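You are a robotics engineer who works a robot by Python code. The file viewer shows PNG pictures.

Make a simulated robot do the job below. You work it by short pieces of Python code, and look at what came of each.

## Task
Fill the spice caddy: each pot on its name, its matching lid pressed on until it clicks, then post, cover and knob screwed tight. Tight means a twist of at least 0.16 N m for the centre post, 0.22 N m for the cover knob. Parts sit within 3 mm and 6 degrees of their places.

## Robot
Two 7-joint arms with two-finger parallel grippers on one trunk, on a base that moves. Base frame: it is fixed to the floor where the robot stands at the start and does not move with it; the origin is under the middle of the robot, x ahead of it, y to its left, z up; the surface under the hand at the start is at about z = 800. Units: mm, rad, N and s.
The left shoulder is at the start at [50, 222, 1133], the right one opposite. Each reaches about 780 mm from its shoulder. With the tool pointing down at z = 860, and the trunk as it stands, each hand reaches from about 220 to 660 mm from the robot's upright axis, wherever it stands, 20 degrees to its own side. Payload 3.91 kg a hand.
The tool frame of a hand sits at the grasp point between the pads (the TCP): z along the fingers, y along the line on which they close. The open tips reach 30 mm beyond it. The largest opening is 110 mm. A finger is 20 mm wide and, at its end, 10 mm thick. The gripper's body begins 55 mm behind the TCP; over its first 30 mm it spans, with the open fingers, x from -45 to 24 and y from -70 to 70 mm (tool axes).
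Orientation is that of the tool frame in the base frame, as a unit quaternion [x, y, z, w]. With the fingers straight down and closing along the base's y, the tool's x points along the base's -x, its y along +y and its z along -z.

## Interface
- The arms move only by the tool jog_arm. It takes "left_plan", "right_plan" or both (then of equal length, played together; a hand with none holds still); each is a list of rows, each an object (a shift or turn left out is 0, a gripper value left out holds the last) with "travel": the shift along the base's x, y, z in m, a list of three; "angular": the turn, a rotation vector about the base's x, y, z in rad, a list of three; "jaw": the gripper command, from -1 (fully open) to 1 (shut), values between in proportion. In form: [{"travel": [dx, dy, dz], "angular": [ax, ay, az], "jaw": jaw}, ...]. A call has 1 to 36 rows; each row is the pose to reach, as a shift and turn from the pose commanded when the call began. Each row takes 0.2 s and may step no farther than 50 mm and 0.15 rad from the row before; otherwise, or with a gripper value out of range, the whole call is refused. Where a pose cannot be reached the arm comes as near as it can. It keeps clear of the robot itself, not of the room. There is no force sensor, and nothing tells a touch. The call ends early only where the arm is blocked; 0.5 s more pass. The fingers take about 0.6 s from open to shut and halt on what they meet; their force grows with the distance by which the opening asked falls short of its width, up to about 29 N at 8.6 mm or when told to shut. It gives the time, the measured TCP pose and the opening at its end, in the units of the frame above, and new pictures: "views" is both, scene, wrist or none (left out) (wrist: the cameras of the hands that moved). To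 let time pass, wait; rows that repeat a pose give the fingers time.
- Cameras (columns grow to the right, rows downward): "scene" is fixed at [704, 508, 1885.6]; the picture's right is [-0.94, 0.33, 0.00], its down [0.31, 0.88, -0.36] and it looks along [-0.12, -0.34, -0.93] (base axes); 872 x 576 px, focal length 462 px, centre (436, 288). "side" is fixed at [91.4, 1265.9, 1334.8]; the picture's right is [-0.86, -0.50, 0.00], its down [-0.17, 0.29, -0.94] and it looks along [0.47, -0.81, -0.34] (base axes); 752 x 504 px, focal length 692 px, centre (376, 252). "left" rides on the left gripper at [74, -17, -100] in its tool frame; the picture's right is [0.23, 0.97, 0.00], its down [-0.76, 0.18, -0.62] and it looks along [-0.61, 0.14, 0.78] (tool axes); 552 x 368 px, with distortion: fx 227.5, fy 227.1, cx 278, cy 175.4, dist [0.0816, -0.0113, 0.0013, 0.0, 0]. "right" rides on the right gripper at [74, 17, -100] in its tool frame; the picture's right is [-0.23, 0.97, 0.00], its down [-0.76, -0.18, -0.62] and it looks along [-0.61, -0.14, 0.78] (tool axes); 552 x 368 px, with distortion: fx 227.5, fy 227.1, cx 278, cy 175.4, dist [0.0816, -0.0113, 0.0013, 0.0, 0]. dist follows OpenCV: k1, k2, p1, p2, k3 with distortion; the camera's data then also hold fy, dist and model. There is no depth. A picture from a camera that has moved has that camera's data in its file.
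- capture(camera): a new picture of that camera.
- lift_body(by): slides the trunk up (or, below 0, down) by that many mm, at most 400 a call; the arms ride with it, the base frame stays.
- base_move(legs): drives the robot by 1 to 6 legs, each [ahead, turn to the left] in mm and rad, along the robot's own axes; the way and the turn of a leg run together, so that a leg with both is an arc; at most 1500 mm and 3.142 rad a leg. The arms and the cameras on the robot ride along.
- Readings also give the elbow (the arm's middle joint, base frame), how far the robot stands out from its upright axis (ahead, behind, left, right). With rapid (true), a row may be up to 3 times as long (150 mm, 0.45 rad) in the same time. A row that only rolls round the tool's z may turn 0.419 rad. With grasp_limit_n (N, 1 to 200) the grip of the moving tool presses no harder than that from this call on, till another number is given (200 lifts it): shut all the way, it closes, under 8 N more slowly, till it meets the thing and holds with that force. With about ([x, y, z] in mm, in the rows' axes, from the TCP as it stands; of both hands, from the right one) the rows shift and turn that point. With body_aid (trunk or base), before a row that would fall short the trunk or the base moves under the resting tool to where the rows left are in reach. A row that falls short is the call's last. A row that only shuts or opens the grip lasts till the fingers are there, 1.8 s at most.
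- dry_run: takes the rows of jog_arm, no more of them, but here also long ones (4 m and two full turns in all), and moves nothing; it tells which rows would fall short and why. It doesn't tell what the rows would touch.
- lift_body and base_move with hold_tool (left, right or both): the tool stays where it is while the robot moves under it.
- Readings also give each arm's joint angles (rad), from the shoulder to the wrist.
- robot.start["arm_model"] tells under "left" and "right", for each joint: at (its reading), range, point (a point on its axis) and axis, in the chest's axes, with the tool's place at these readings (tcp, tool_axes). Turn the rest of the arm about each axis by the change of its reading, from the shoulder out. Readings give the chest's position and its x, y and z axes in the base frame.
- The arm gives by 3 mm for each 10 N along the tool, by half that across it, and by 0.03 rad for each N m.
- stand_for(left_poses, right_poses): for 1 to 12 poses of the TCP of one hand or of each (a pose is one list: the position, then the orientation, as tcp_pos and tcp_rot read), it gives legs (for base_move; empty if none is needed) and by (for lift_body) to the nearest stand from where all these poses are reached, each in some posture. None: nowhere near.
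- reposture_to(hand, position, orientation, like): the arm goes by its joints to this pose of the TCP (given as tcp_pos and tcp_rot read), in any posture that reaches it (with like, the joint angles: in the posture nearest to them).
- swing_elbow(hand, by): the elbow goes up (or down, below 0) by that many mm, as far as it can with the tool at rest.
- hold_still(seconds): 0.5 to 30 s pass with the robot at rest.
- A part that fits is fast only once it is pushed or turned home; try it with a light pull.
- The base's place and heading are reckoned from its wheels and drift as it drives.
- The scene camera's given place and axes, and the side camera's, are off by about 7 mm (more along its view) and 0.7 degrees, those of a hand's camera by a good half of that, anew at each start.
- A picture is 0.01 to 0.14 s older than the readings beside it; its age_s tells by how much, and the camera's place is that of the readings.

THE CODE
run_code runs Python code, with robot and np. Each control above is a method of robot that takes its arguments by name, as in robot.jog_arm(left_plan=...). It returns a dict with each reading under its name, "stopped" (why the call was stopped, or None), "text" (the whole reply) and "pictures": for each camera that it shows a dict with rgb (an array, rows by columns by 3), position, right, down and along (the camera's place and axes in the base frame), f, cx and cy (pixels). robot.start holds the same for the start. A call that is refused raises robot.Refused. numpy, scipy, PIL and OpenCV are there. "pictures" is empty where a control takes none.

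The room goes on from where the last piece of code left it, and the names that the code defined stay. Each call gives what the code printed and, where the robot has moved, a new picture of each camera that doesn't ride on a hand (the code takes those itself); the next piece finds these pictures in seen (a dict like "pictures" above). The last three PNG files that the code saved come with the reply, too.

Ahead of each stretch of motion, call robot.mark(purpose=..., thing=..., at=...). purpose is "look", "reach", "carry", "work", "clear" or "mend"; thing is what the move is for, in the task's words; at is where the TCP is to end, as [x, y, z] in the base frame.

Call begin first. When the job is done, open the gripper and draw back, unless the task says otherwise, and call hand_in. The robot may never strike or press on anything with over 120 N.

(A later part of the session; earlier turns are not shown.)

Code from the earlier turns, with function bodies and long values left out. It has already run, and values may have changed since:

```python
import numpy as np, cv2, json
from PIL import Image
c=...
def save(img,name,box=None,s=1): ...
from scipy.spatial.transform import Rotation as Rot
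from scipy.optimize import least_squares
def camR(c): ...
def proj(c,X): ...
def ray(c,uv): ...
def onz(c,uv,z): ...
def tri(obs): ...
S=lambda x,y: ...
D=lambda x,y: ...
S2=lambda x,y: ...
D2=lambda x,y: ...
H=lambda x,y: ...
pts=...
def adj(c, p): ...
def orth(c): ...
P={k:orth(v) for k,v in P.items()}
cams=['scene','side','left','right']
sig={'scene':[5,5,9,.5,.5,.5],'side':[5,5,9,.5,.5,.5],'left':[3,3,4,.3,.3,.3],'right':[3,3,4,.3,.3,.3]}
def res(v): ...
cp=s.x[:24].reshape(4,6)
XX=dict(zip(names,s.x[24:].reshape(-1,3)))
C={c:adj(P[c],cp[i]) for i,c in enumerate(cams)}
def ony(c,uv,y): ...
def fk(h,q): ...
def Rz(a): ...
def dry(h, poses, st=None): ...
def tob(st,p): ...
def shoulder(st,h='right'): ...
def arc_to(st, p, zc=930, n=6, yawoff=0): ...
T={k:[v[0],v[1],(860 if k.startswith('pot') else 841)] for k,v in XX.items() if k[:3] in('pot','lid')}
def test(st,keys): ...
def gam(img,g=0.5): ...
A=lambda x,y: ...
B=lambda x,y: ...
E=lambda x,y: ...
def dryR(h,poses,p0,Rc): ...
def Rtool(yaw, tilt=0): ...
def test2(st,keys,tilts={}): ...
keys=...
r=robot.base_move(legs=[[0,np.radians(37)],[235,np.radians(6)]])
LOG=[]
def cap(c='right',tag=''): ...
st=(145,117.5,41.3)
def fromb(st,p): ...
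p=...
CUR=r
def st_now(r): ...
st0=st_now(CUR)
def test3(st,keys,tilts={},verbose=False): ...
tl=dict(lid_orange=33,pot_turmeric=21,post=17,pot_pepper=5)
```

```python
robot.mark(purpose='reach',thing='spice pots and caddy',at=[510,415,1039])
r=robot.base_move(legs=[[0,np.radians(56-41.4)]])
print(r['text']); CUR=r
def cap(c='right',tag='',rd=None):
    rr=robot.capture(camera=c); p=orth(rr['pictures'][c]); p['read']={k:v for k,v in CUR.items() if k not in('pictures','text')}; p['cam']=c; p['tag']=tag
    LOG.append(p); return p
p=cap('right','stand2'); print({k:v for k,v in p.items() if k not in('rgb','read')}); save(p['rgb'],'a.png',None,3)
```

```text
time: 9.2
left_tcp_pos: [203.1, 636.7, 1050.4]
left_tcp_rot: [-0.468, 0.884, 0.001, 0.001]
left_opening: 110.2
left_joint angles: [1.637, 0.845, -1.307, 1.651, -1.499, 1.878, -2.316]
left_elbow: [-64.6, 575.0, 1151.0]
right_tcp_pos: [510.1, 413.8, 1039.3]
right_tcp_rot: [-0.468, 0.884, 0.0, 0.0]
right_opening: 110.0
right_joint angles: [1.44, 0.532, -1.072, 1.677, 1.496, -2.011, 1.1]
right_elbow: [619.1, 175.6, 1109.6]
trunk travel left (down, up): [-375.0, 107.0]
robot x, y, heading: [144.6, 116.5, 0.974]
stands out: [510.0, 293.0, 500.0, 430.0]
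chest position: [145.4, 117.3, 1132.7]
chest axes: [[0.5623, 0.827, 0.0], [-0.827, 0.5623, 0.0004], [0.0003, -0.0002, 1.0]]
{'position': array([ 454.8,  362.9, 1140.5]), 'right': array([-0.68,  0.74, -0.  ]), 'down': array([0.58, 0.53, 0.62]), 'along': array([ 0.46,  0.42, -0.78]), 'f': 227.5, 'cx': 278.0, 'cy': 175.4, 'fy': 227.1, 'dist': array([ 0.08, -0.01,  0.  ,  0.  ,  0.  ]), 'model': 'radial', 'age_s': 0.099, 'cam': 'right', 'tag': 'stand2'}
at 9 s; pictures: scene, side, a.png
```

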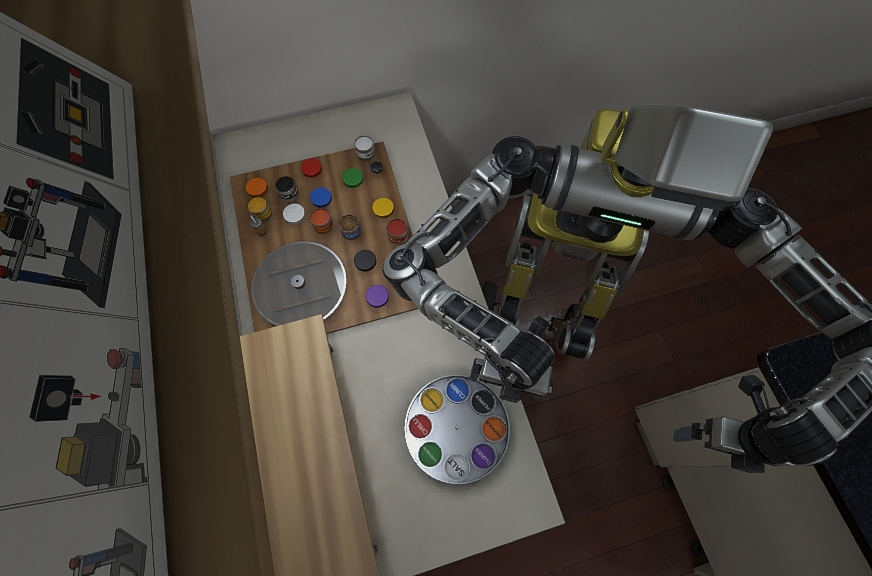

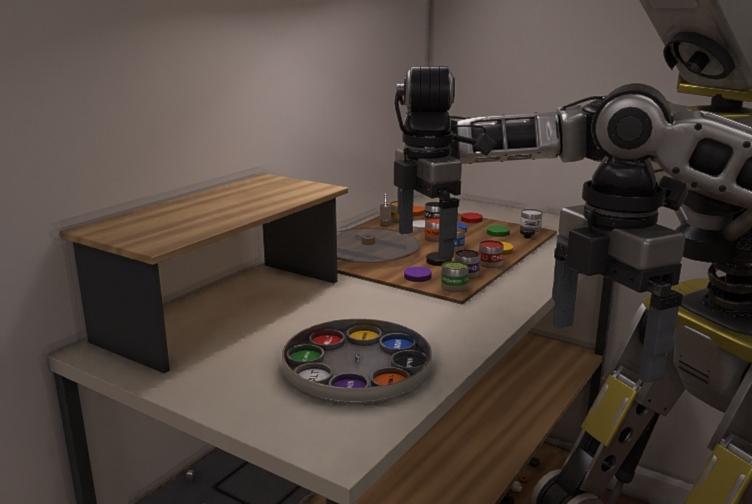

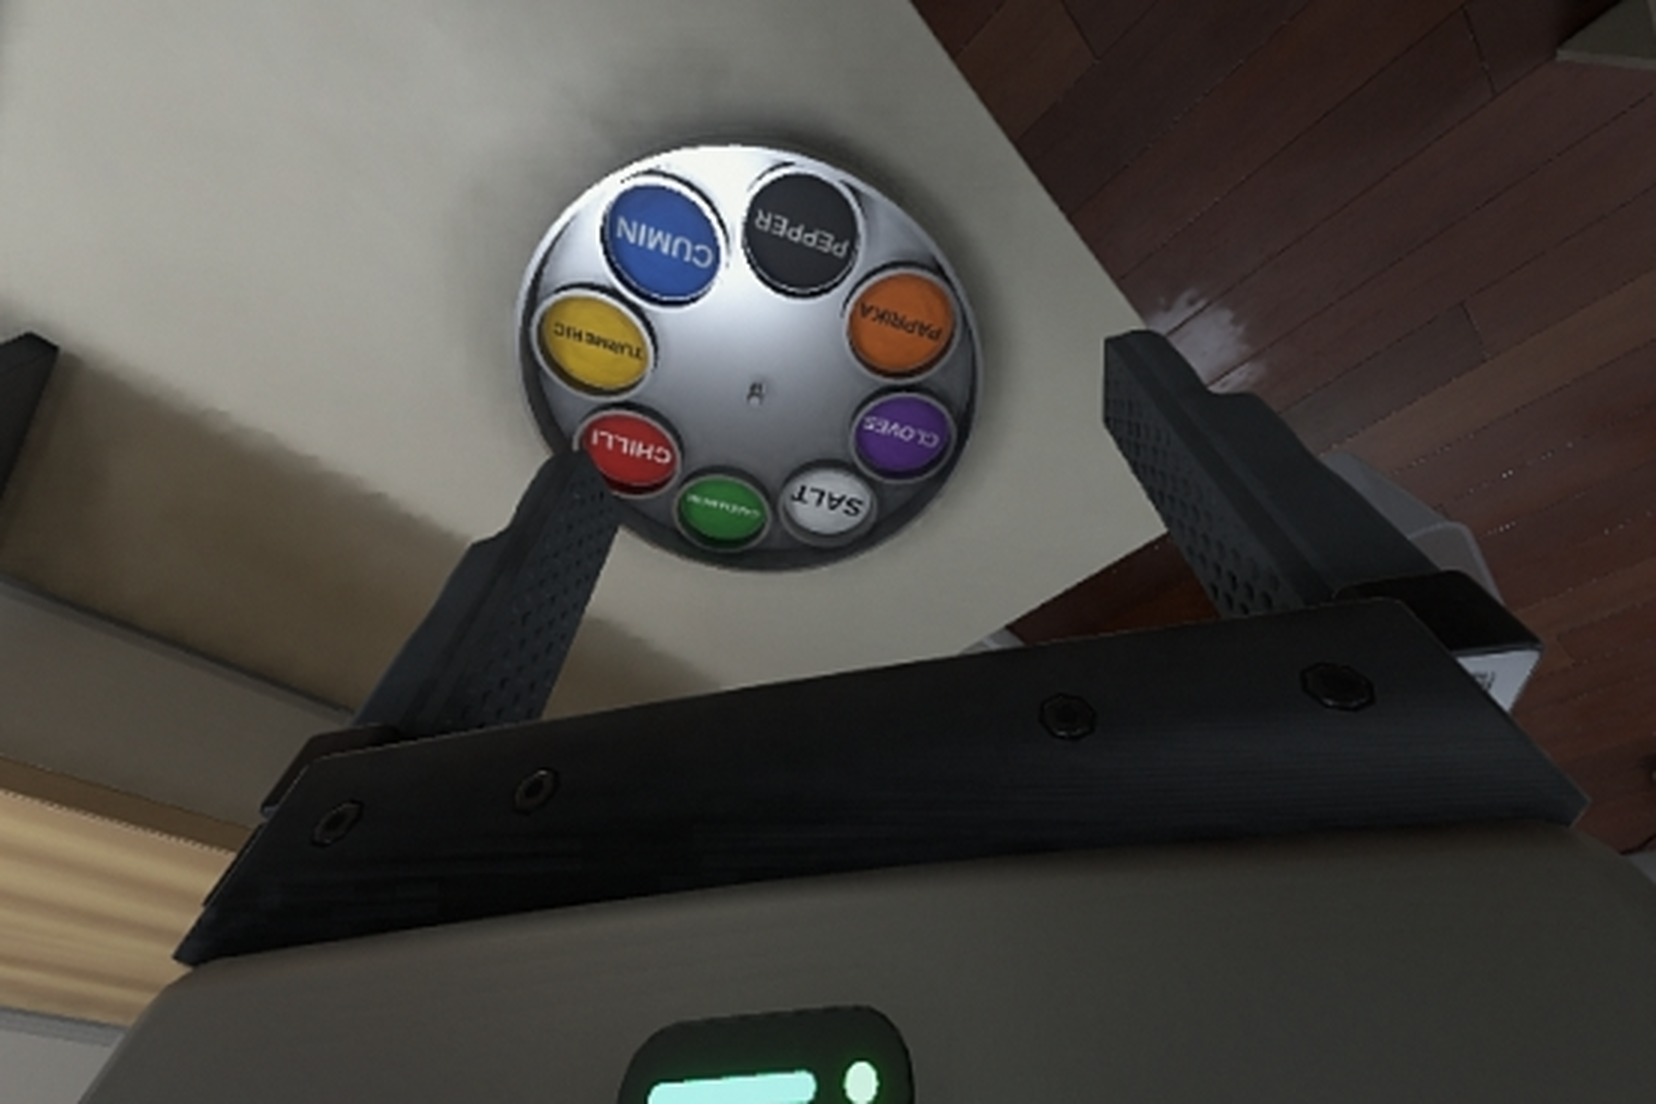

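```python
from scipy import ndimage as ndi
def samp(img,uv,order=1):
    uv=np.asarray(uv); sh=uv.shape[:-1]; u=uv.reshape(-1,2)
    out=np.stack([ndi.map_coordinates(img[...,k].astype(float),[u[:,1]-0.5,u[:,0]-0.5],order=order,mode='nearest') for k in range(3)],-1)
    return out.reshape(sh+(3,))
def rect(c,cx,cy,z,half,res=0.25,g=1.0):
    # top view: +x up, +y left
    n=int(2*half/res); a=(np.arange(n)+0.5)*res-half
    Xg,Yg=np.meshgrid(cx-a,cy-a,indexing='ij')
    uv=proj(c,np.c_[Xg.ravel(),Yg.ravel(),np.full(n*n,z)])
    im=np.clip(samp(c['rgb'],uv,3).reshape(n,n,3),0,255)
    return np.ascontiguousarray((255*(im/255)**g).astype(np.uint8))
def rgrid(im,cx,cy,half,res,step=20):
    for v in np.arange(np.ceil((cx-half)/step)*step,cx+half,step):
        i=int((cx+half-v)/res); cv2.line(im,(0,i),(12,i),(255,255,0),1); cv2.putText(im,str(int(v)),(14,i+4),0,0.4,(255,255,0),1)
    for v in np.arange(np.ceil((cy-half)/step)*step,cy+half,step):
        j=int((cy+half-v)/res); cv2.line(im,(j,0),(j,12),(255,255,0),1); cv2.putText(im,str(int(v)),(j-10,24),0,0.4,(255,255,0),1)
    return im
a=rgrid(rect(adj(LOG[-1],cp[3]),613,444,818,130,0.25,0.8),613,444,130,0.25); save(a,'a.png')
a=rgrid(rect(C['scene'],613,444,818,130,0.25,0.8),613,444,130,0.25); save(a,'b.png')
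a=rgrid(rect(adj(LOG[0],cp[3]),613,444,818,130,0.25,0.8),613,444,130,0.25); save(a,'c.png')
```

```text
at 9 s; pictures: a.png, b.png, c.png
```

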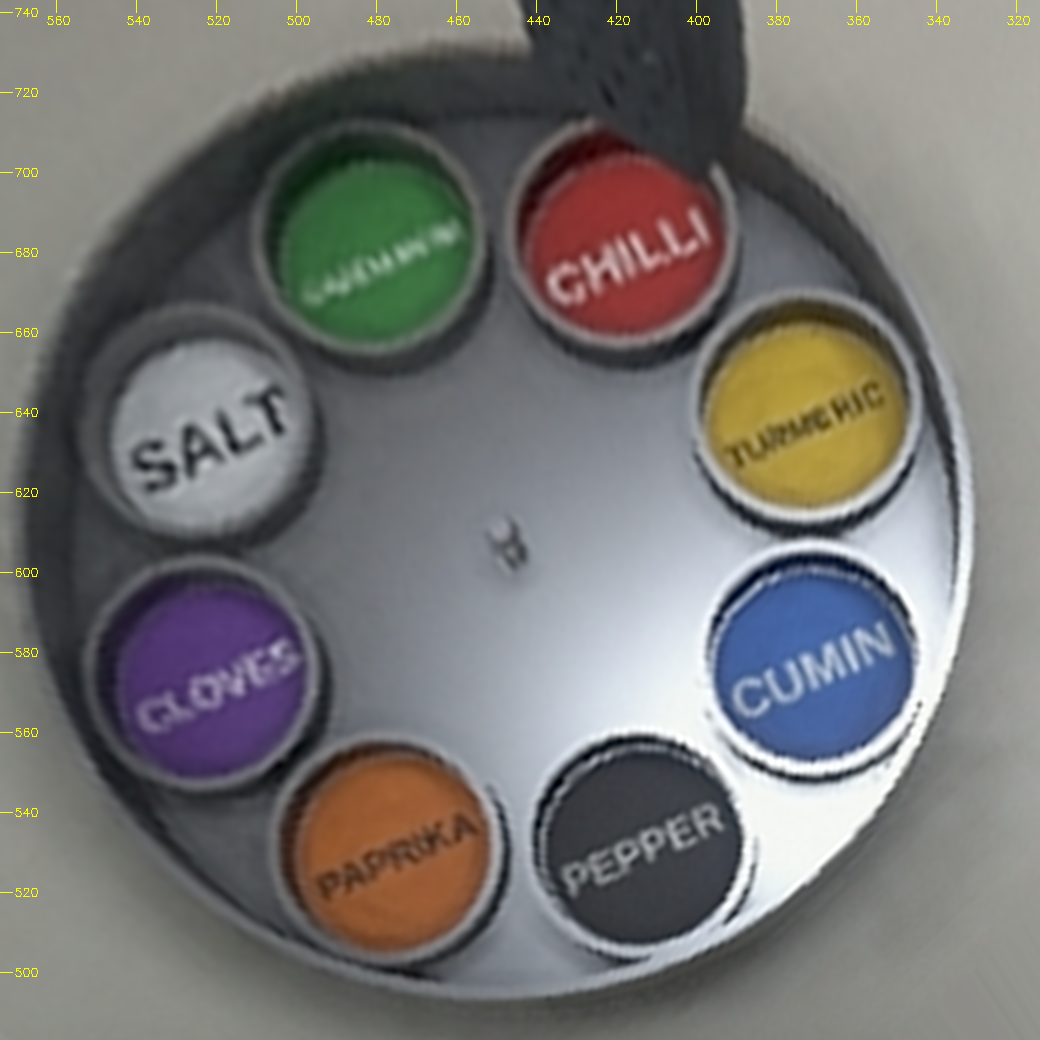

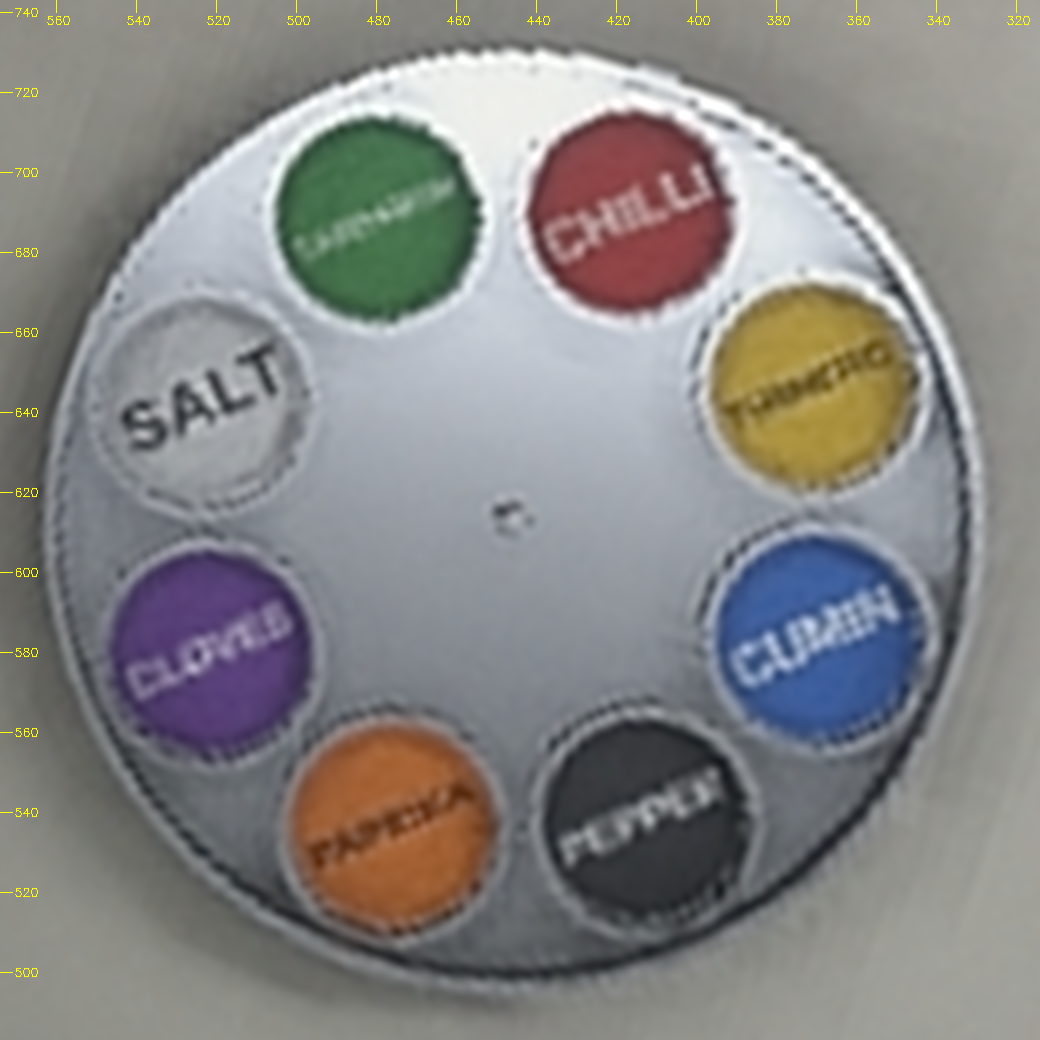

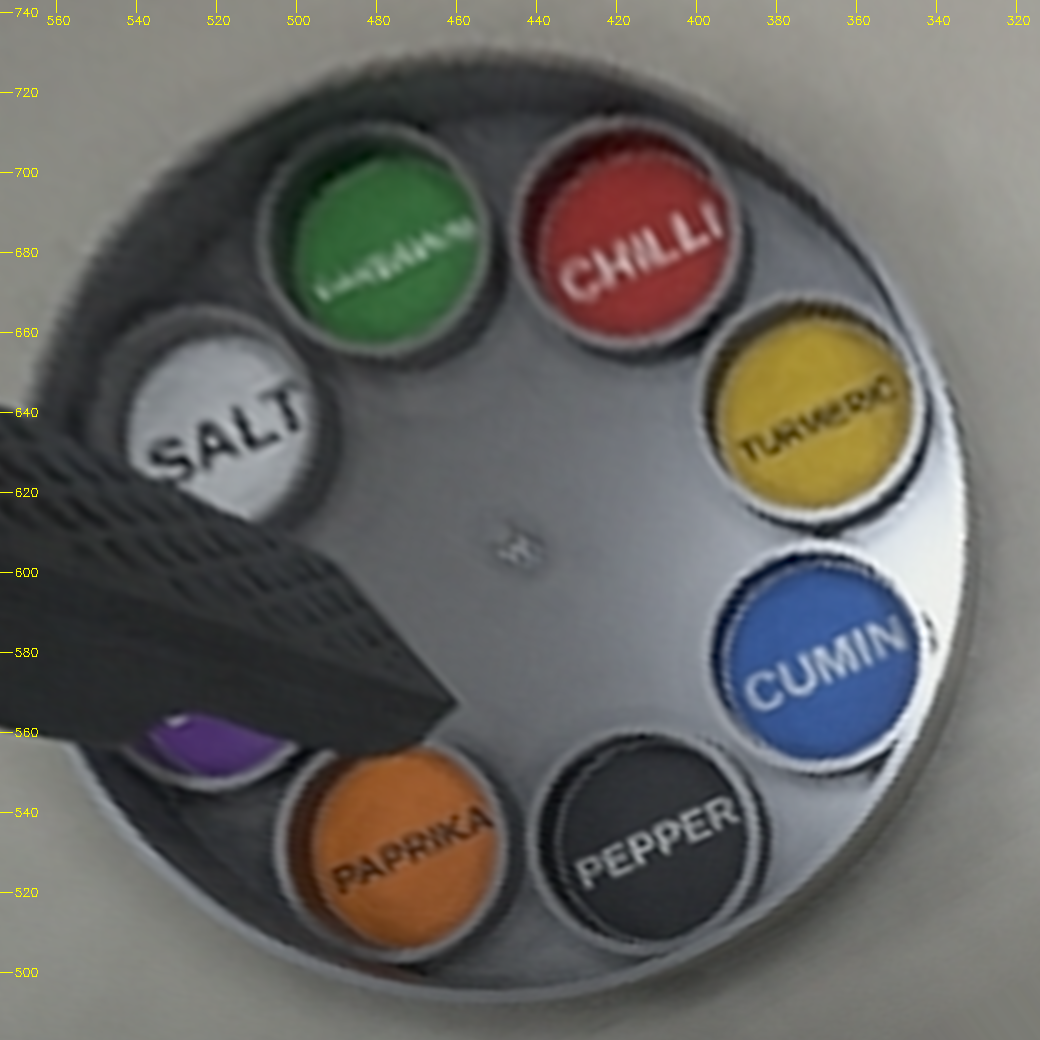

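```python
def yaw_of(R): return np.arctan2(R[1,1],R[0,1])-np.pi/2
CMD={}
for h in ('left','right'):
    Rm=Rot.from_quat(CUR[h+'_tcp_rot']).as_matrix()
    CMD[h]=np.r_[CUR[h+'_tcp_pos'],np.degrees(yaw_of(Rm)),0,110.]   # x,y,z,yaw deg,tilt deg,opening
print(CMD)
def RR(w): return Rtool(np.radians(w[3]),np.radians(w[4]))
def path(w0,wps,v=46,om=0.135,rad=35,v0=14,v1=8,acc=14):
    W=[np.array(w0,float)]+[np.array(w,float) for w in wps]
    def ln(a,b): return max(np.linalg.norm(a[:3]-b[:3]),np.radians(np.hypot(a[3]-b[3],a[4]-b[4]))*v/om,1e-6)
    pts=[W[0]]
    for i in range(1,len(W)):
        a=pts[-1]
        if i<len(W)-1:
            r0=min(rad,ln(W[i-1],W[i])*0.5); r1=min(rad,ln(W[i],W[i+1])*0.5)
            b=W[i]+(W[i-1]-W[i])*r0/ln(W[i-1],W[i]); c=W[i]+(W[i+1]-W[i])*r1/ln(W[i],W[i+1])
            pts+= [a+(b-a)*s for s in np.linspace(0,1,60)[1:]]
            pts+= [(1-s)**2*b+2*s*(1-s)*W[i]+s*s*c for s in np.linspace(0,1,30)[1:]]
        else: pts+= [a+(W[i]-a)*s for s in np.linspace(0,1,100)[1:]]
    pts=np.array(pts); ds=np.array([ln(pts[i],pts[i+1]) for i in range(len(pts)-1)]); s=np.r_[0,np.cumsum(ds)]; sm=(s[1:]+s[:-1])/2
    vv=np.minimum(v,np.minimum(np.sqrt(v0**2+2*acc*sm),np.sqrt(v1**2+2*acc*0.7*(s[-1]-sm))))
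    t=np.r_[0,np.cumsum(ds/vv)]; n=max(1,int(np.ceil(t[-1])))
    tt=np.linspace(0,t[-1],n+1)[1:]
    return [np.array([np.interp(x,t,pts[:,k]) for k in range(6)]) for x in tt]
def mkrows(h,ws):
    w0=CMD[h]; Rc=RR(w0)
    return [{'travel':[float(x) for x in (w[:3]-w0[:3])/1000],'angular':[float(x) for x in Rot.from_matrix(RR(w)@Rc.T).as_rotvec()],'jaw':float(np.clip(1-w[5]/55,-1,1))} for w in ws]
def meas(h='right',rd=None):
    rd=rd or CUR; Rm=Rot.from_quat(rd[h+'_tcp_rot']).as_matrix(); return np.array(rd[h+'_tcp_pos']),Rm
def report(h='right'):
    p,Rm=meas(h); e=Rot.from_matrix(Rm@RR(CMD[h]).T).as_rotvec()
    print(h,'t',CUR['time'],'cmd',CMD[h],'meas',p,'err',p-CMD[h][:3],'rot err mrad',e*1000,'open',CUR[h+'_opening'])
    print('   q',CUR[h+'_joint angles'],'elbow',CUR[h+'_elbow'],'chest',CUR['chest position'],'stopped',CUR['stopped'])
def check(h,ws):
    return robot.dry_run(**{h+'_plan':mkrows(h,ws)})['text']
def play(ws,h='right',chk=True,**kw):
    global CUR
    assert len(ws)<=36,len(ws)
    if chk:
        tx=check(h,ws)
        if tx!='every row is in reach': raise RuntimeError(tx)
    r=robot.jog_arm(**{h+'_plan':mkrows(h,ws)},**kw); CUR=r; CMD[h]=np.array(ws[-1],float)
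    report(h)
    if r['stopped']: print(r['text']); raise RuntimeError('stopped')
    return r
def go(wps,h='right',kw={},**k): return play(path(CMD[h],wps,**k),h,**kw)
robot.mark(purpose='reach',thing='cardamom pot',at=[600,99,863])
go([[600,99,915,114,0,72]])
p=cap('right','hover cardamom'); save(p['rgb'],'a.png',None,3)
```

```text
{'left': array([ 203.1 ,  636.7 , 1050.4 ,   55.79,    0.  ,  110.  ]), 'right': array([ 510.1 ,  413.8 , 1039.3 ,   55.79,    0.  ,  110.  ])}
right t 12.0 cmd [600.  99. 915. 114.   0.  72.] meas [598.5  99.3 913.7] err [-1.5  0.3 -1.3] rot err mrad [7.21 0.09 1.43] open 71.9
   q [1.21, 1.871, -1.396, 2.389, 1.52, -1.372, -0.485] elbow [561.7, -184.6, 1159.7] chest [146.1, 117.0, 1131.4] stopped None
at 12 s; pictures: scene, side, a.png
```

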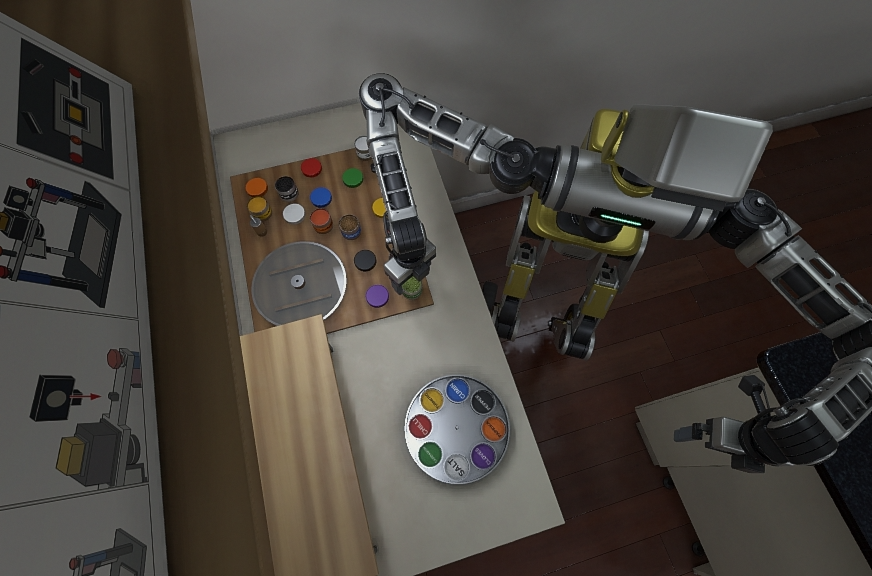

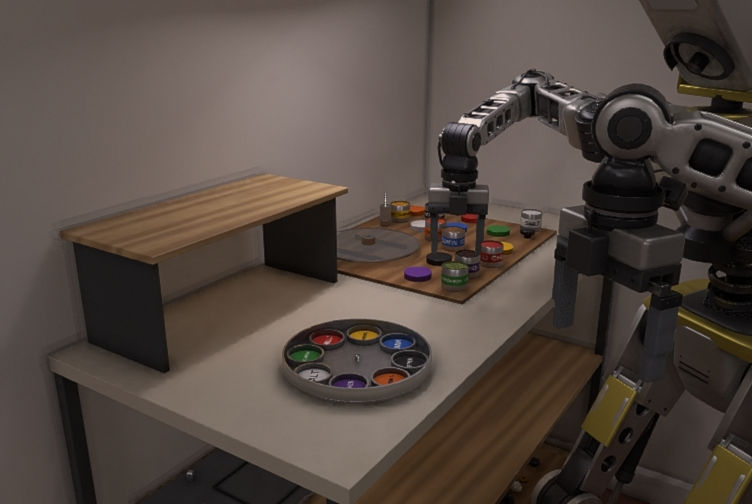

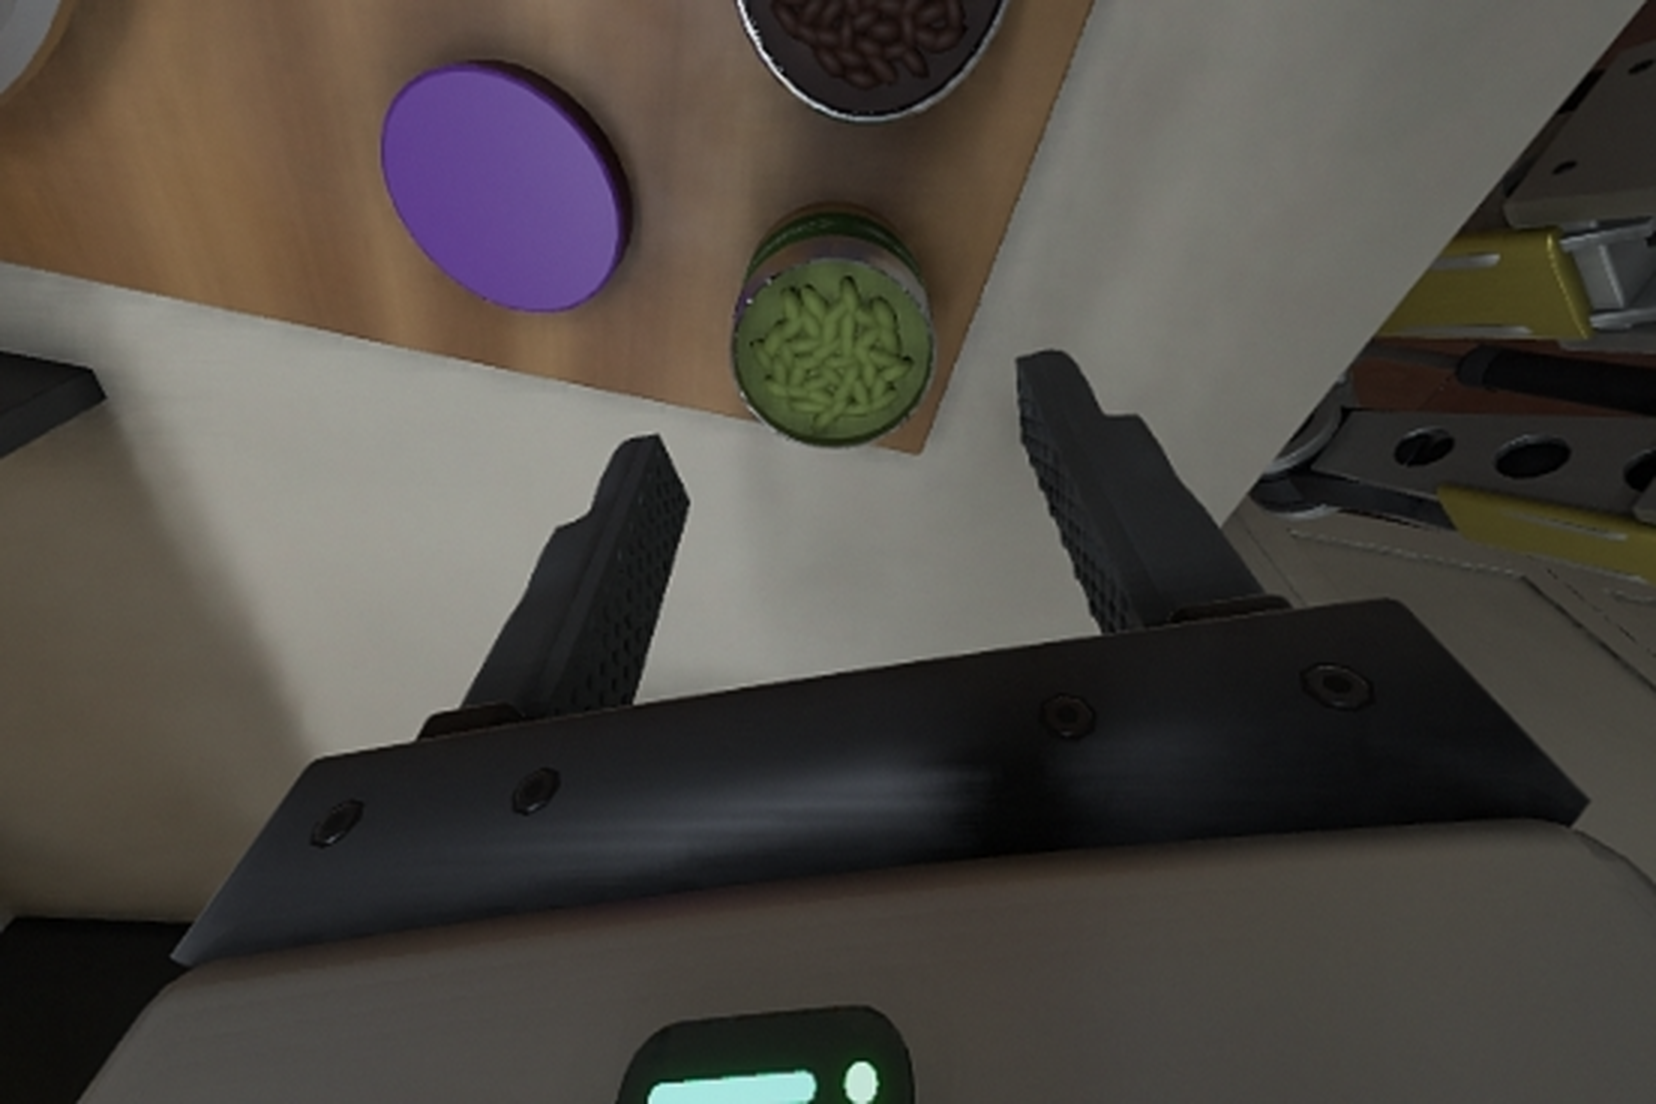

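```python
for p in LOG:
    if p['cam']=='right':
        t,Rm=meas('right',p['read']); print(p['tag'],Rm.T@(p['position']-t), np.round((camR(p)@Rm).ravel(),4).tolist())
c=adj(LOG[-1],cp[3])
a=rgrid(rect(c,600,99,855,40,0.1,0.7),600,99,40,0.1,10); b=rgrid(rect(c,686,88,822,40,0.1,0.7),686,88,40,0.1,10)
save(np.hstack([a,b]),'a.png')
```

```text
Traceback (most recent call last):
  File "code17", line 4, in <module>
    t,Rm=meas('right',p['read']); print(p['tag'],Rm.T@(p['position']-t), np.round((camR(p)@Rm).ravel(),4).tolist())
         ~~~~^^^^^^^^^^^^^^^^^^^
  File "code16", line 30, in meas
    rd=rd or CUR; Rm=Rot.from_quat(rd[h+'_tcp_rot']).as_matrix(); return np.array(rd[h+'_tcp_pos']),Rm
                                   ~~^^^^^^^^^^^^^^
KeyError: 'right_tcp_rot'
at 12 s; pictures: none, as the robot has not moved
```

```python
for p in LOG[2:]:
    if p['cam']=='right':
        t,Rm=meas('right',p['read']); print(p['tag'],Rm.T@(p['position']-t), np.round((camR(p)@Rm).ravel(),4).tolist())
t,Rm=meas('right',robot.start); print(Rm.T@(P['right']['position']-t), np.round((camR(P['right'])@Rm).ravel(),4).tolist())
c=adj(LOG[-1],cp[3])
a=rgrid(rect(c,600,99,855,40,0.1,0.7),600,99,40,0.1,10); b=rgrid(rect(c,686,88,822,40,0.1,0.7),686,88,40,0.1,10)
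save(np.hstack([a,b]),'a.png')
```

```text
stand2 [  73.18   17.12 -101.2 ] [-0.2281, 0.9736, 0.0007, -0.762, -0.1781, -0.6226, -0.606, -0.1425, 0.7826]
hover cardamom [  73.44   16.73 -100.14] [-0.2283, 0.9736, -0.0018, -0.7618, -0.1798, -0.6223, -0.6062, -0.1407, 0.7827]
[  74.3   17.8 -101.2] [-0.2284, 0.9736, 0.0001, -0.7612, -0.1785, -0.6234, -0.6069, -0.1425, 0.7819]
at 12 s; pictures: a.png
```

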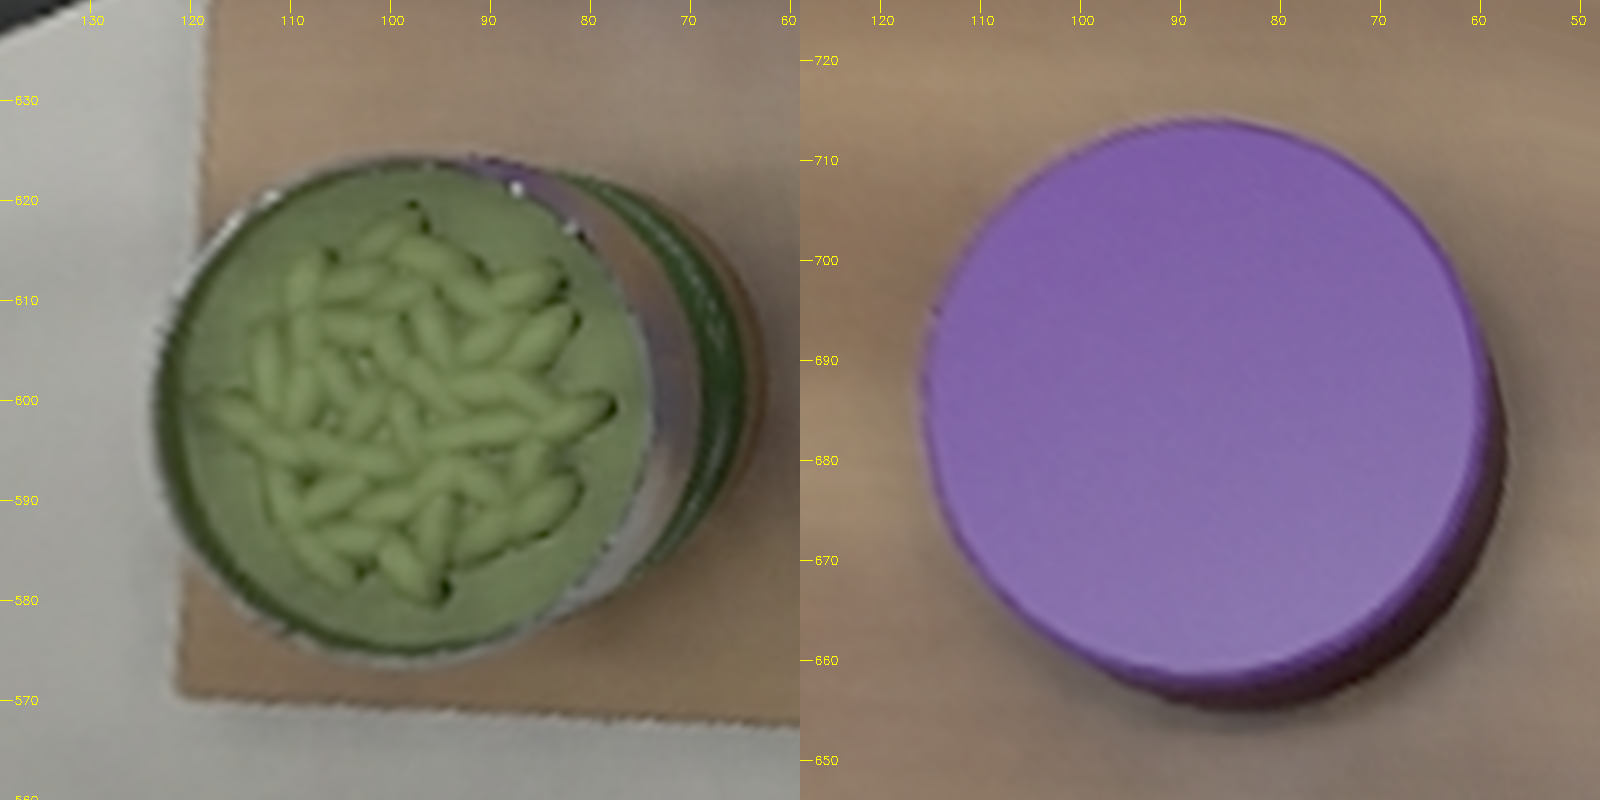

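```python
from scipy.sparse import lil_matrix
MOUNT=np.array([73.8,17.2,-100.6])
SEATS=['turmeric','chilli','cardamom','salt','cloves','paprika','pepper','cumin']
LIDOF=dict(turmeric='yellow',chilli='red',cardamom='green',salt='white',cloves='purple',paprika='orange',pepper='black',cumin='blue')
IM={'scene0':dict(P['scene'],cam='scene',stand=0),'side0':dict(P['side'],cam='side',stand=0),'left0':dict(P['left'],cam='left',stand=0,op=110),'right0':dict(P['right'],cam='right',stand=0,op=110),
    'right1':dict(LOG[0],stand=1,op=110),'left1':dict(LOG[1],stand=1,op=110),'r2':dict(LOG[2],stand=2,op=110),'r3':dict(LOG[3],stand=2,op=72)}
PR={};PRI={}
def addp(k,v,s): PR[k]=np.array(v,float); PRI[k]=(np.array(v,float),np.array(s,float)*np.ones(len(v)))
for i,c in enumerate(cams): addp('he_'+c,np.zeros(6),sig[c]); PR['he_'+c]=cp[i].copy()
addp('T0',[-5,2,0],[10,10,1]); addp('T1',[0,0,0],[4,4,.5])
addp('caddy',[608,446.5,-66.3],[20,20,5]); addp('cgeo',[82.5,818,27.5,827,117],[3,8,2,8,4]) # pitch, ring z, ring r, rim z, rim r
addp('pgeo',[855,25],[8,2]); addp('lgeo',[822,27.7],[8,2])
for k,v in XX.items():
    if k[:3] in('pot','lid'): addp(k,v[:2]+[-5.5,1.5],30)
def addim(k):
    if IM[k]['cam'] in('left','right'): addp('n_'+k,np.zeros(6),[.4,.4,.4,.04,.04,.04])
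for k in IM: addim(k)
def getcam(k,PR=PR):
    im=IM[k]; c=adj(im,PR['he_'+im['cam']]+PR.get('n_'+k,0))
    if im['stand']!=2:
        t=PR['T%d'%im['stand']]; R=Rz(np.radians(t[2])); o=np.array([600,100,0.])
        c['position']=R@(c['position']-o)+o+[t[0],t[1],0]
        for a in('right','down','along'): c[a]=R@c[a]
    return c
def seatxy(s,PR=PR):
    a=np.radians(PR['caddy'][2]+45*SEATS.index(s)); return PR['caddy'][:2]+PR['cgeo'][0]*np.array([np.cos(a),np.sin(a)])
def circ(o,PR=PR):
    if o.startswith('seat_'): return np.r_[seatxy(o[5:],PR),PR['cgeo'][1]],PR['cgeo'][2],['caddy','cgeo']
    if o=='rim': return np.r_[PR['caddy'][:2],PR['cgeo'][3]],PR['cgeo'][4],['caddy','cgeo']
    if o.startswith('pot_'): return np.r_[PR[o],PR['pgeo'][0]],PR['pgeo'][1],[o,'pgeo']
    if o.startswith('lid_'): return np.r_[PR[o],PR['lgeo'][0]],PR['lgeo'][1],[o,'lgeo']
    if o.startswith('in_'): return np.r_[PR[o],PR['igeo'][0]],PR['pgeo'][1],[o,'pgeo','igeo']
    return PR[o][:3],PR[o][3],[o]
def nomcam(h):
    s=1 if h=='right' else -1
    return orth(dict(P[h],position=MOUNT*[1,s,1],right=np.array([-.2283*s,.9736,0]),down=np.array([-.7614,-.1786*s,-.6232]),along=np.array([-.6067,-.1423*s,.7821])))
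def toolcam(h): return adj(nomcam(h),PR['he_'+h])
def gmask(h,op):
    m=np.zeros((368,552),np.uint8); c=toolcam(h)
    for s in(-1,1):
        for (z0,z1,t) in ((31,-5,12),(3,-45,19)):
            B=np.array([[x,s*y,z] for x in(-12,12) for y in(op/2-1.5,op/2+t) for z in(z0,z1)])
            cv2.fillConvexPoly(m,cv2.convexHull(proj(c,B).astype(np.int32)),1)
    pl=np.array([[0,275],[100,248],[470,192],[552,185],[552,368],[0,368]])
    if h=='left': pl[:,0]=552-pl[:,0]
    cv2.fillPoly(m,[pl.astype(np.int32)],1); return cv2.dilate(m,np.ones((3,3)))
def edges(c,ctr,r,mode='edge',dpx=2.5,N=60,mask=None,arc=None,occl=(),Rm=np.eye(3),minq=2.0):
    ang=np.linspace(0,2*np.pi,N,endpoint=False) if arc is None else np.radians(np.linspace(arc[0],arc[1],N))
    def pt(a,rr): return ctr+np.c_[rr*np.cos(a),rr*np.sin(a),0*a]@Rm.T
    X=pt(ang,r); ok=((X-c['position'])@c['along'])>20
    u=proj(c,X); tg=proj(c,pt(ang+0.01,r))-u; tg/=np.linalg.norm(tg,axis=1,keepdims=True); nr=np.c_[tg[:,1],-tg[:,0]]
    nr*=np.sign(np.sum(nr*(proj(c,pt(ang,r+.5))-u),1))[:,None]
    ss=np.arange(-dpx-3,dpx+3.01,0.2); Hh,Ww=c['rgb'].shape[:2]
    ok&=(u[:,0]>5)&(u[:,0]<Ww-5)&(u[:,1]>5)&(u[:,1]<Hh-5)
    if mask is not None: ok&=mask[np.clip(u[:,1].astype(int),0,Hh-1),np.clip(u[:,0].astype(int),0,Ww-1)]==0
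    for (oc,orr,z0,z1) in occl:
        for z in np.linspace(z0,z1,8):
            t=(z-X[:,2])/(c['position'][2]-X[:,2]); Y=X+(c['position']-X)*t[:,None]
            ok&=~((t>0)&(np.linalg.norm(Y[:,:2]-oc[:2],axis=1)<orr))
    if ok.sum()==0: return np.zeros((0,2))
    u,nr,tg=u[ok],nr[ok],tg[ok]
    pf=np.mean([samp(c['rgb'],u[:,None]+nr[:,None]*ss[None,:,None]+tg[:,None]*w) for w in(-1,0,1)],0)
    if mode=='ridge': sc=-ndi.gaussian_filter1d(pf.mean(2),4,axis=1,order=2)*25
    elif mode=='edge': sc=np.linalg.norm(ndi.gaussian_filter1d(pf,2.5,axis=1,order=1),axis=2)*5
    elif mode=='dark': sc=-ndi.gaussian_filter1d(pf.mean(2),2.5,axis=1,order=1)*5
    elif mode=='bright': sc=ndi.gaussian_filter1d(pf.mean(2),2.5,axis=1,order=1)*5
    win=np.abs(ss)<=dpx+1e-6; sw=sc[:,win]; j=sw.argmax(1); q=sw.max(1); g=(j>0)&(j<win.sum()-1)&(q>minq)
    return (u+nr*ss[win][j][:,None])[g]
def cres(c,uv,ctr,r,n=np.array([0,0,1.])):
    def f(uv):
        d=ray(c,uv); t=((ctr-c['position'])@n)/(d@n); return np.linalg.norm(c['position']+d*t[:,None]-ctr,axis=1)-r
    f0=f(uv); return f0/np.hypot(f(uv+[.5,0])-f0,f(uv+[0,.5])-f0)*.5
def fitxy(c,ctr,r,mode,steps=(5,3,2),freer=False,n=np.array([0,0,1.]),**k):
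    ctr=np.array(ctr,float); r0=r; uv=np.zeros((0,2)); sd=9
    for d in steps:
        uv=edges(c,ctr,r,mode,dpx=d,**k)
        if len(uv)<8: return None
        s=least_squares(lambda v:np.r_[cres(c,uv,np.r_[v[:2],ctr[2]],v[2],n),(v[2]-r0)*(.05 if freer else 5)],np.r_[ctr[:2],r],loss='cauchy',f_scale=.4)
        ctr[:2]=s.x[:2]; r=s.x[2]; e=s.fun[:-1]
    g=np.abs(e)<1.0
    return dict(ctr=ctr,r=r,uv=uv[g],sd=float(np.sqrt(np.mean(e[g]**2))),n=int(g.sum()),nall=len(uv))
OBS={}
def observe(k,o,mode=None,steps=(3,2),**kw):
    c=getcam(k); ctr,r,_=circ(o); im=IM[k]
    mode=mode or ('ridge' if o.startswith('seat') or o=='rim' else 'edge')
    m=gmask(im['cam'],im['op']) if im['cam'] in('left','right') else None
    f=fitxy(c,ctr,r,mode,steps=steps,freer=False,mask=m,**kw)
    if f is None or f['n']<12: print(k,o,'none'); OBS.pop((k,o),None); return None
    OBS[(k,o)]=f['uv']; print(k,o,'d',f['ctr'][:2]-ctr[:2],'r %.2f sd %.2f n %d/%d'%(f['r'],f['sd'],f['n'],f['nall'])); return f
def overlay(k,name='a.png',box=None,s=3,extra=(),g=0.75):
    c=getcam(k); im=Image.fromarray(gam(c['rgb'],g)); box=box or (0,0,im.width,im.height); im=im.crop(box); im=np.array(im.resize((im.width*s,im.height*s),Image.BICUBIC))
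    a=np.linspace(0,2*np.pi,72)
    cs=[circ(o)[:2] for (kk,o) in OBS if kk==k]+list(extra)
    for ctr,r in cs:
        for u in (proj(c,np.array(ctr)+np.c_[r*np.cos(a),r*np.sin(a),0*a])-box[:2])*s-.5: cv2.circle(im,(int(round(u[0])),int(round(u[1]))),1,(0,255,255),-1)
    for (kk,o),uv in OBS.items():
        if kk==k:
            for u in (uv-box[:2])*s-.5: cv2.circle(im,(int(round(u[0])),int(round(u[1]))),1,(255,0,255),-1)
    if name: save(im,name)
    return im
PTS={k:{c+'0':np.array(uv) for c,uv in v.items()} for k,v in pts.items() if k in('b1','b2','knob','cover_hub','post_tip','post_sh','post_bot','stud')}
PTS['b1']['r3']=np.array((920/3,454/3))
for k in PTS: addp('pt_'+k,XX[k]+[-5.5,1.5,0],30)
def solve(verbose=True,fix=()):
    keys=[k for k in PR if k not in fix]; off={}; n=0
    for k in keys: off[k]=(n,n+len(PR[k])); n+=len(PR[k])
    x0=np.concatenate([PR[k] for k in keys]); blocks=[]
    def camdeps(k): return ['he_'+IM[k]['cam'],'n_'+k,'T%d'%IM[k]['stand']]
    for k in keys: blocks.append(([k],lambda Q,CC_,k=k:(Q[k]-PRI[k][0])/PRI[k][1]))
    for (k,o),uv in OBS.items():
        w=np.sqrt(min(1,6/len(uv)))/0.3
        blocks.append((camdeps(k)+circ(o)[2],lambda Q,CC_,k=k,o=o,uv=uv,w=w:w*cres(CC_(k),uv,*circ(o,Q)[:2])))
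    for o,v in PTS.items():
        for k,uv in v.items(): blocks.append((camdeps(k)+['pt_'+o],lambda Q,CC_,k=k,o=o,uv=uv:(proj(CC_(k),Q['pt_'+o])[0]-uv)/0.5))
    blocks+=EXTRA
    def unpack(x): Q=dict(PR); Q.update({k:x[a:b] for k,(a,b) in off.items()}); return Q
    def mk(Q):
        ca={}
        def f(k):
            if k not in ca: ca[k]=getcam(k,Q)
            return ca[k]
        return f
    x=x0.copy()
    for it in range(6):
        Q=unpack(x); cc=mk(Q); rs=[b[1](Q,cc) for b in blocks]; ro=np.r_[0,np.cumsum([len(r) for r in rs])]; r=np.concatenate(rs); J=np.zeros((len(r),n))
        for k,(a,b) in off.items():
            bi=[i for i,bl in enumerate(blocks) if k in bl[0]]
            for j in range(a,b):
                x2=x.copy(); x2[j]+=1e-3; Q2=unpack(x2); c2=mk(Q2) if k[:2] in('he','n_','T0','T1') else cc
                for i in bi: J[ro[i]:ro[i+1],j]=(blocks[i][1](Q2,c2)-rs[i])/1e-3
        w=1/np.sqrt(1+(r/2.5)**2); w[:n]=1
        Hs=(J*w[:,None]**2).T@J; dx=-np.linalg.solve(Hs,J.T@(r*w*w)); x+=dx
        if np.abs(dx).max()<0.03: break
    sd=np.sqrt(np.diag(np.linalg.inv(Hs))); PR.update({k:v.copy() for k,v in unpack(x).items()})
    global SD; SD={k:sd[a:b] for k,(a,b) in off.items()}
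    if verbose:
        for k in keys:
            if k[:2]!='n_' and (verbose is True or k in verbose): print(k,PR[k],'+-',SD[k])
EXTRA=[]
for k in ('r2','right1','left1','left0'):
    for s in SEATS: observe(k,'seat_'+s)
for o in ('pot_cardamom','lid_purple'): observe('r3',o,steps=(4,2))
observe('right1','lid_purple',steps=(4,2))
overlay('r2','a.png',(160,35,340,200),7); overlay('r3','b.png',(110,0,340,165),6); overlay('left1','c.png',(0,0,170,170),6)
```

```text
r2 seat_turmeric d [0.74 1.79] r 27.86 sd 0.09 n 60/60
r2 seat_chilli d [0.28 2.31] r 27.58 sd 0.12 n 38/38
r2 seat_cardamom d [0.13 2.19] r 27.73 sd 0.09 n 60/60
r2 seat_salt d [1.33 1.81] r 26.22 sd 0.38 n 52/54
r2 seat_cloves d [-0.04  1.75] r 27.87 sd 0.08 n 60/60
r2 seat_paprika d [0.19 1.35] r 27.86 sd 0.10 n 60/60
r2 seat_pepper d [0.63 1.3 ] r 27.74 sd 0.16 n 60/60
r2 seat_cumin d [0.81 1.41] r 27.70 sd 0.17 n 60/60
right1 seat_turmeric d [0.68 1.07] r 27.69 sd 0.11 n 60/60
right1 seat_chilli d [0.04 1.24] r 27.63 sd 0.11 n 60/60
right1 seat_cardamom d [-0.4   0.95] r 27.54 sd 0.09 n 60/60
right1 seat_salt d [-0.55 -0.36] r 27.46 sd 0.33 n 24/34
right1 seat_cloves none
right1 seat_paprika d [ 0.28 -0.28] r 27.62 sd 0.18 n 41/41
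right1 seat_pepper d [0.88 0.06] r 27.55 sd 0.19 n 60/60
right1 seat_cumin d [0.95 0.62] r 27.62 sd 0.12 n 60/60
left1 seat_turmeric none
left1 seat_chilli d [1.75 4.15] r 27.51 sd 0.15 n 20/20
left1 seat_cardamom d [1.33 3.75] r 27.82 sd 0.09 n 60/60
left1 seat_salt d [1.87 2.14] r 26.49 sd 0.21 n 32/32
left1 seat_cloves d [0.63 3.11] r 27.82 sd 0.14 n 36/36
left1 seat_paprika d [1.06 2.76] r 27.56 sd 0.29 n 55/59
left1 seat_pepper d [1.3  2.82] r 27.75 sd 0.18 n 40/40
left1 seat_cumin none
left0 seat_turmeric d [-1.9  -0.43] r 27.07 sd 0.29 n 55/55
left0 seat_chilli d [-3.31 -0.94] r 27.49 sd 0.13 n 57/57
left0 seat_cardamom d [-4.17 -1.46] r 27.49 sd 0.27 n 28/28
left0 seat_salt none
left0 seat_cloves d [-3.46 -3.77] r 27.48 sd 0.13 n 33/33
left0 seat_paprika d [-2.54 -3.34] r 27.22 sd 0.12 n 42/42
left0 seat_pepper d [-2.01 -2.54] r 27.46 sd 0.23 n 44/44
left0 seat_cumin d [-2.   -1.46] r 27.54 sd 0.20 n 60/60
r3 pot_cardamom d [-0.45 -0.27] r 24.97 sd 0.33 n 53/58
r3 lid_purple d [0.49 0.04] r 27.63 sd 0.38 n 59/60
right1 lid_purple d [3.18 1.9 ] r 27.77 sd 0.34 n 60/60
at 12 s; pictures: a.png, b.png, c.png
```

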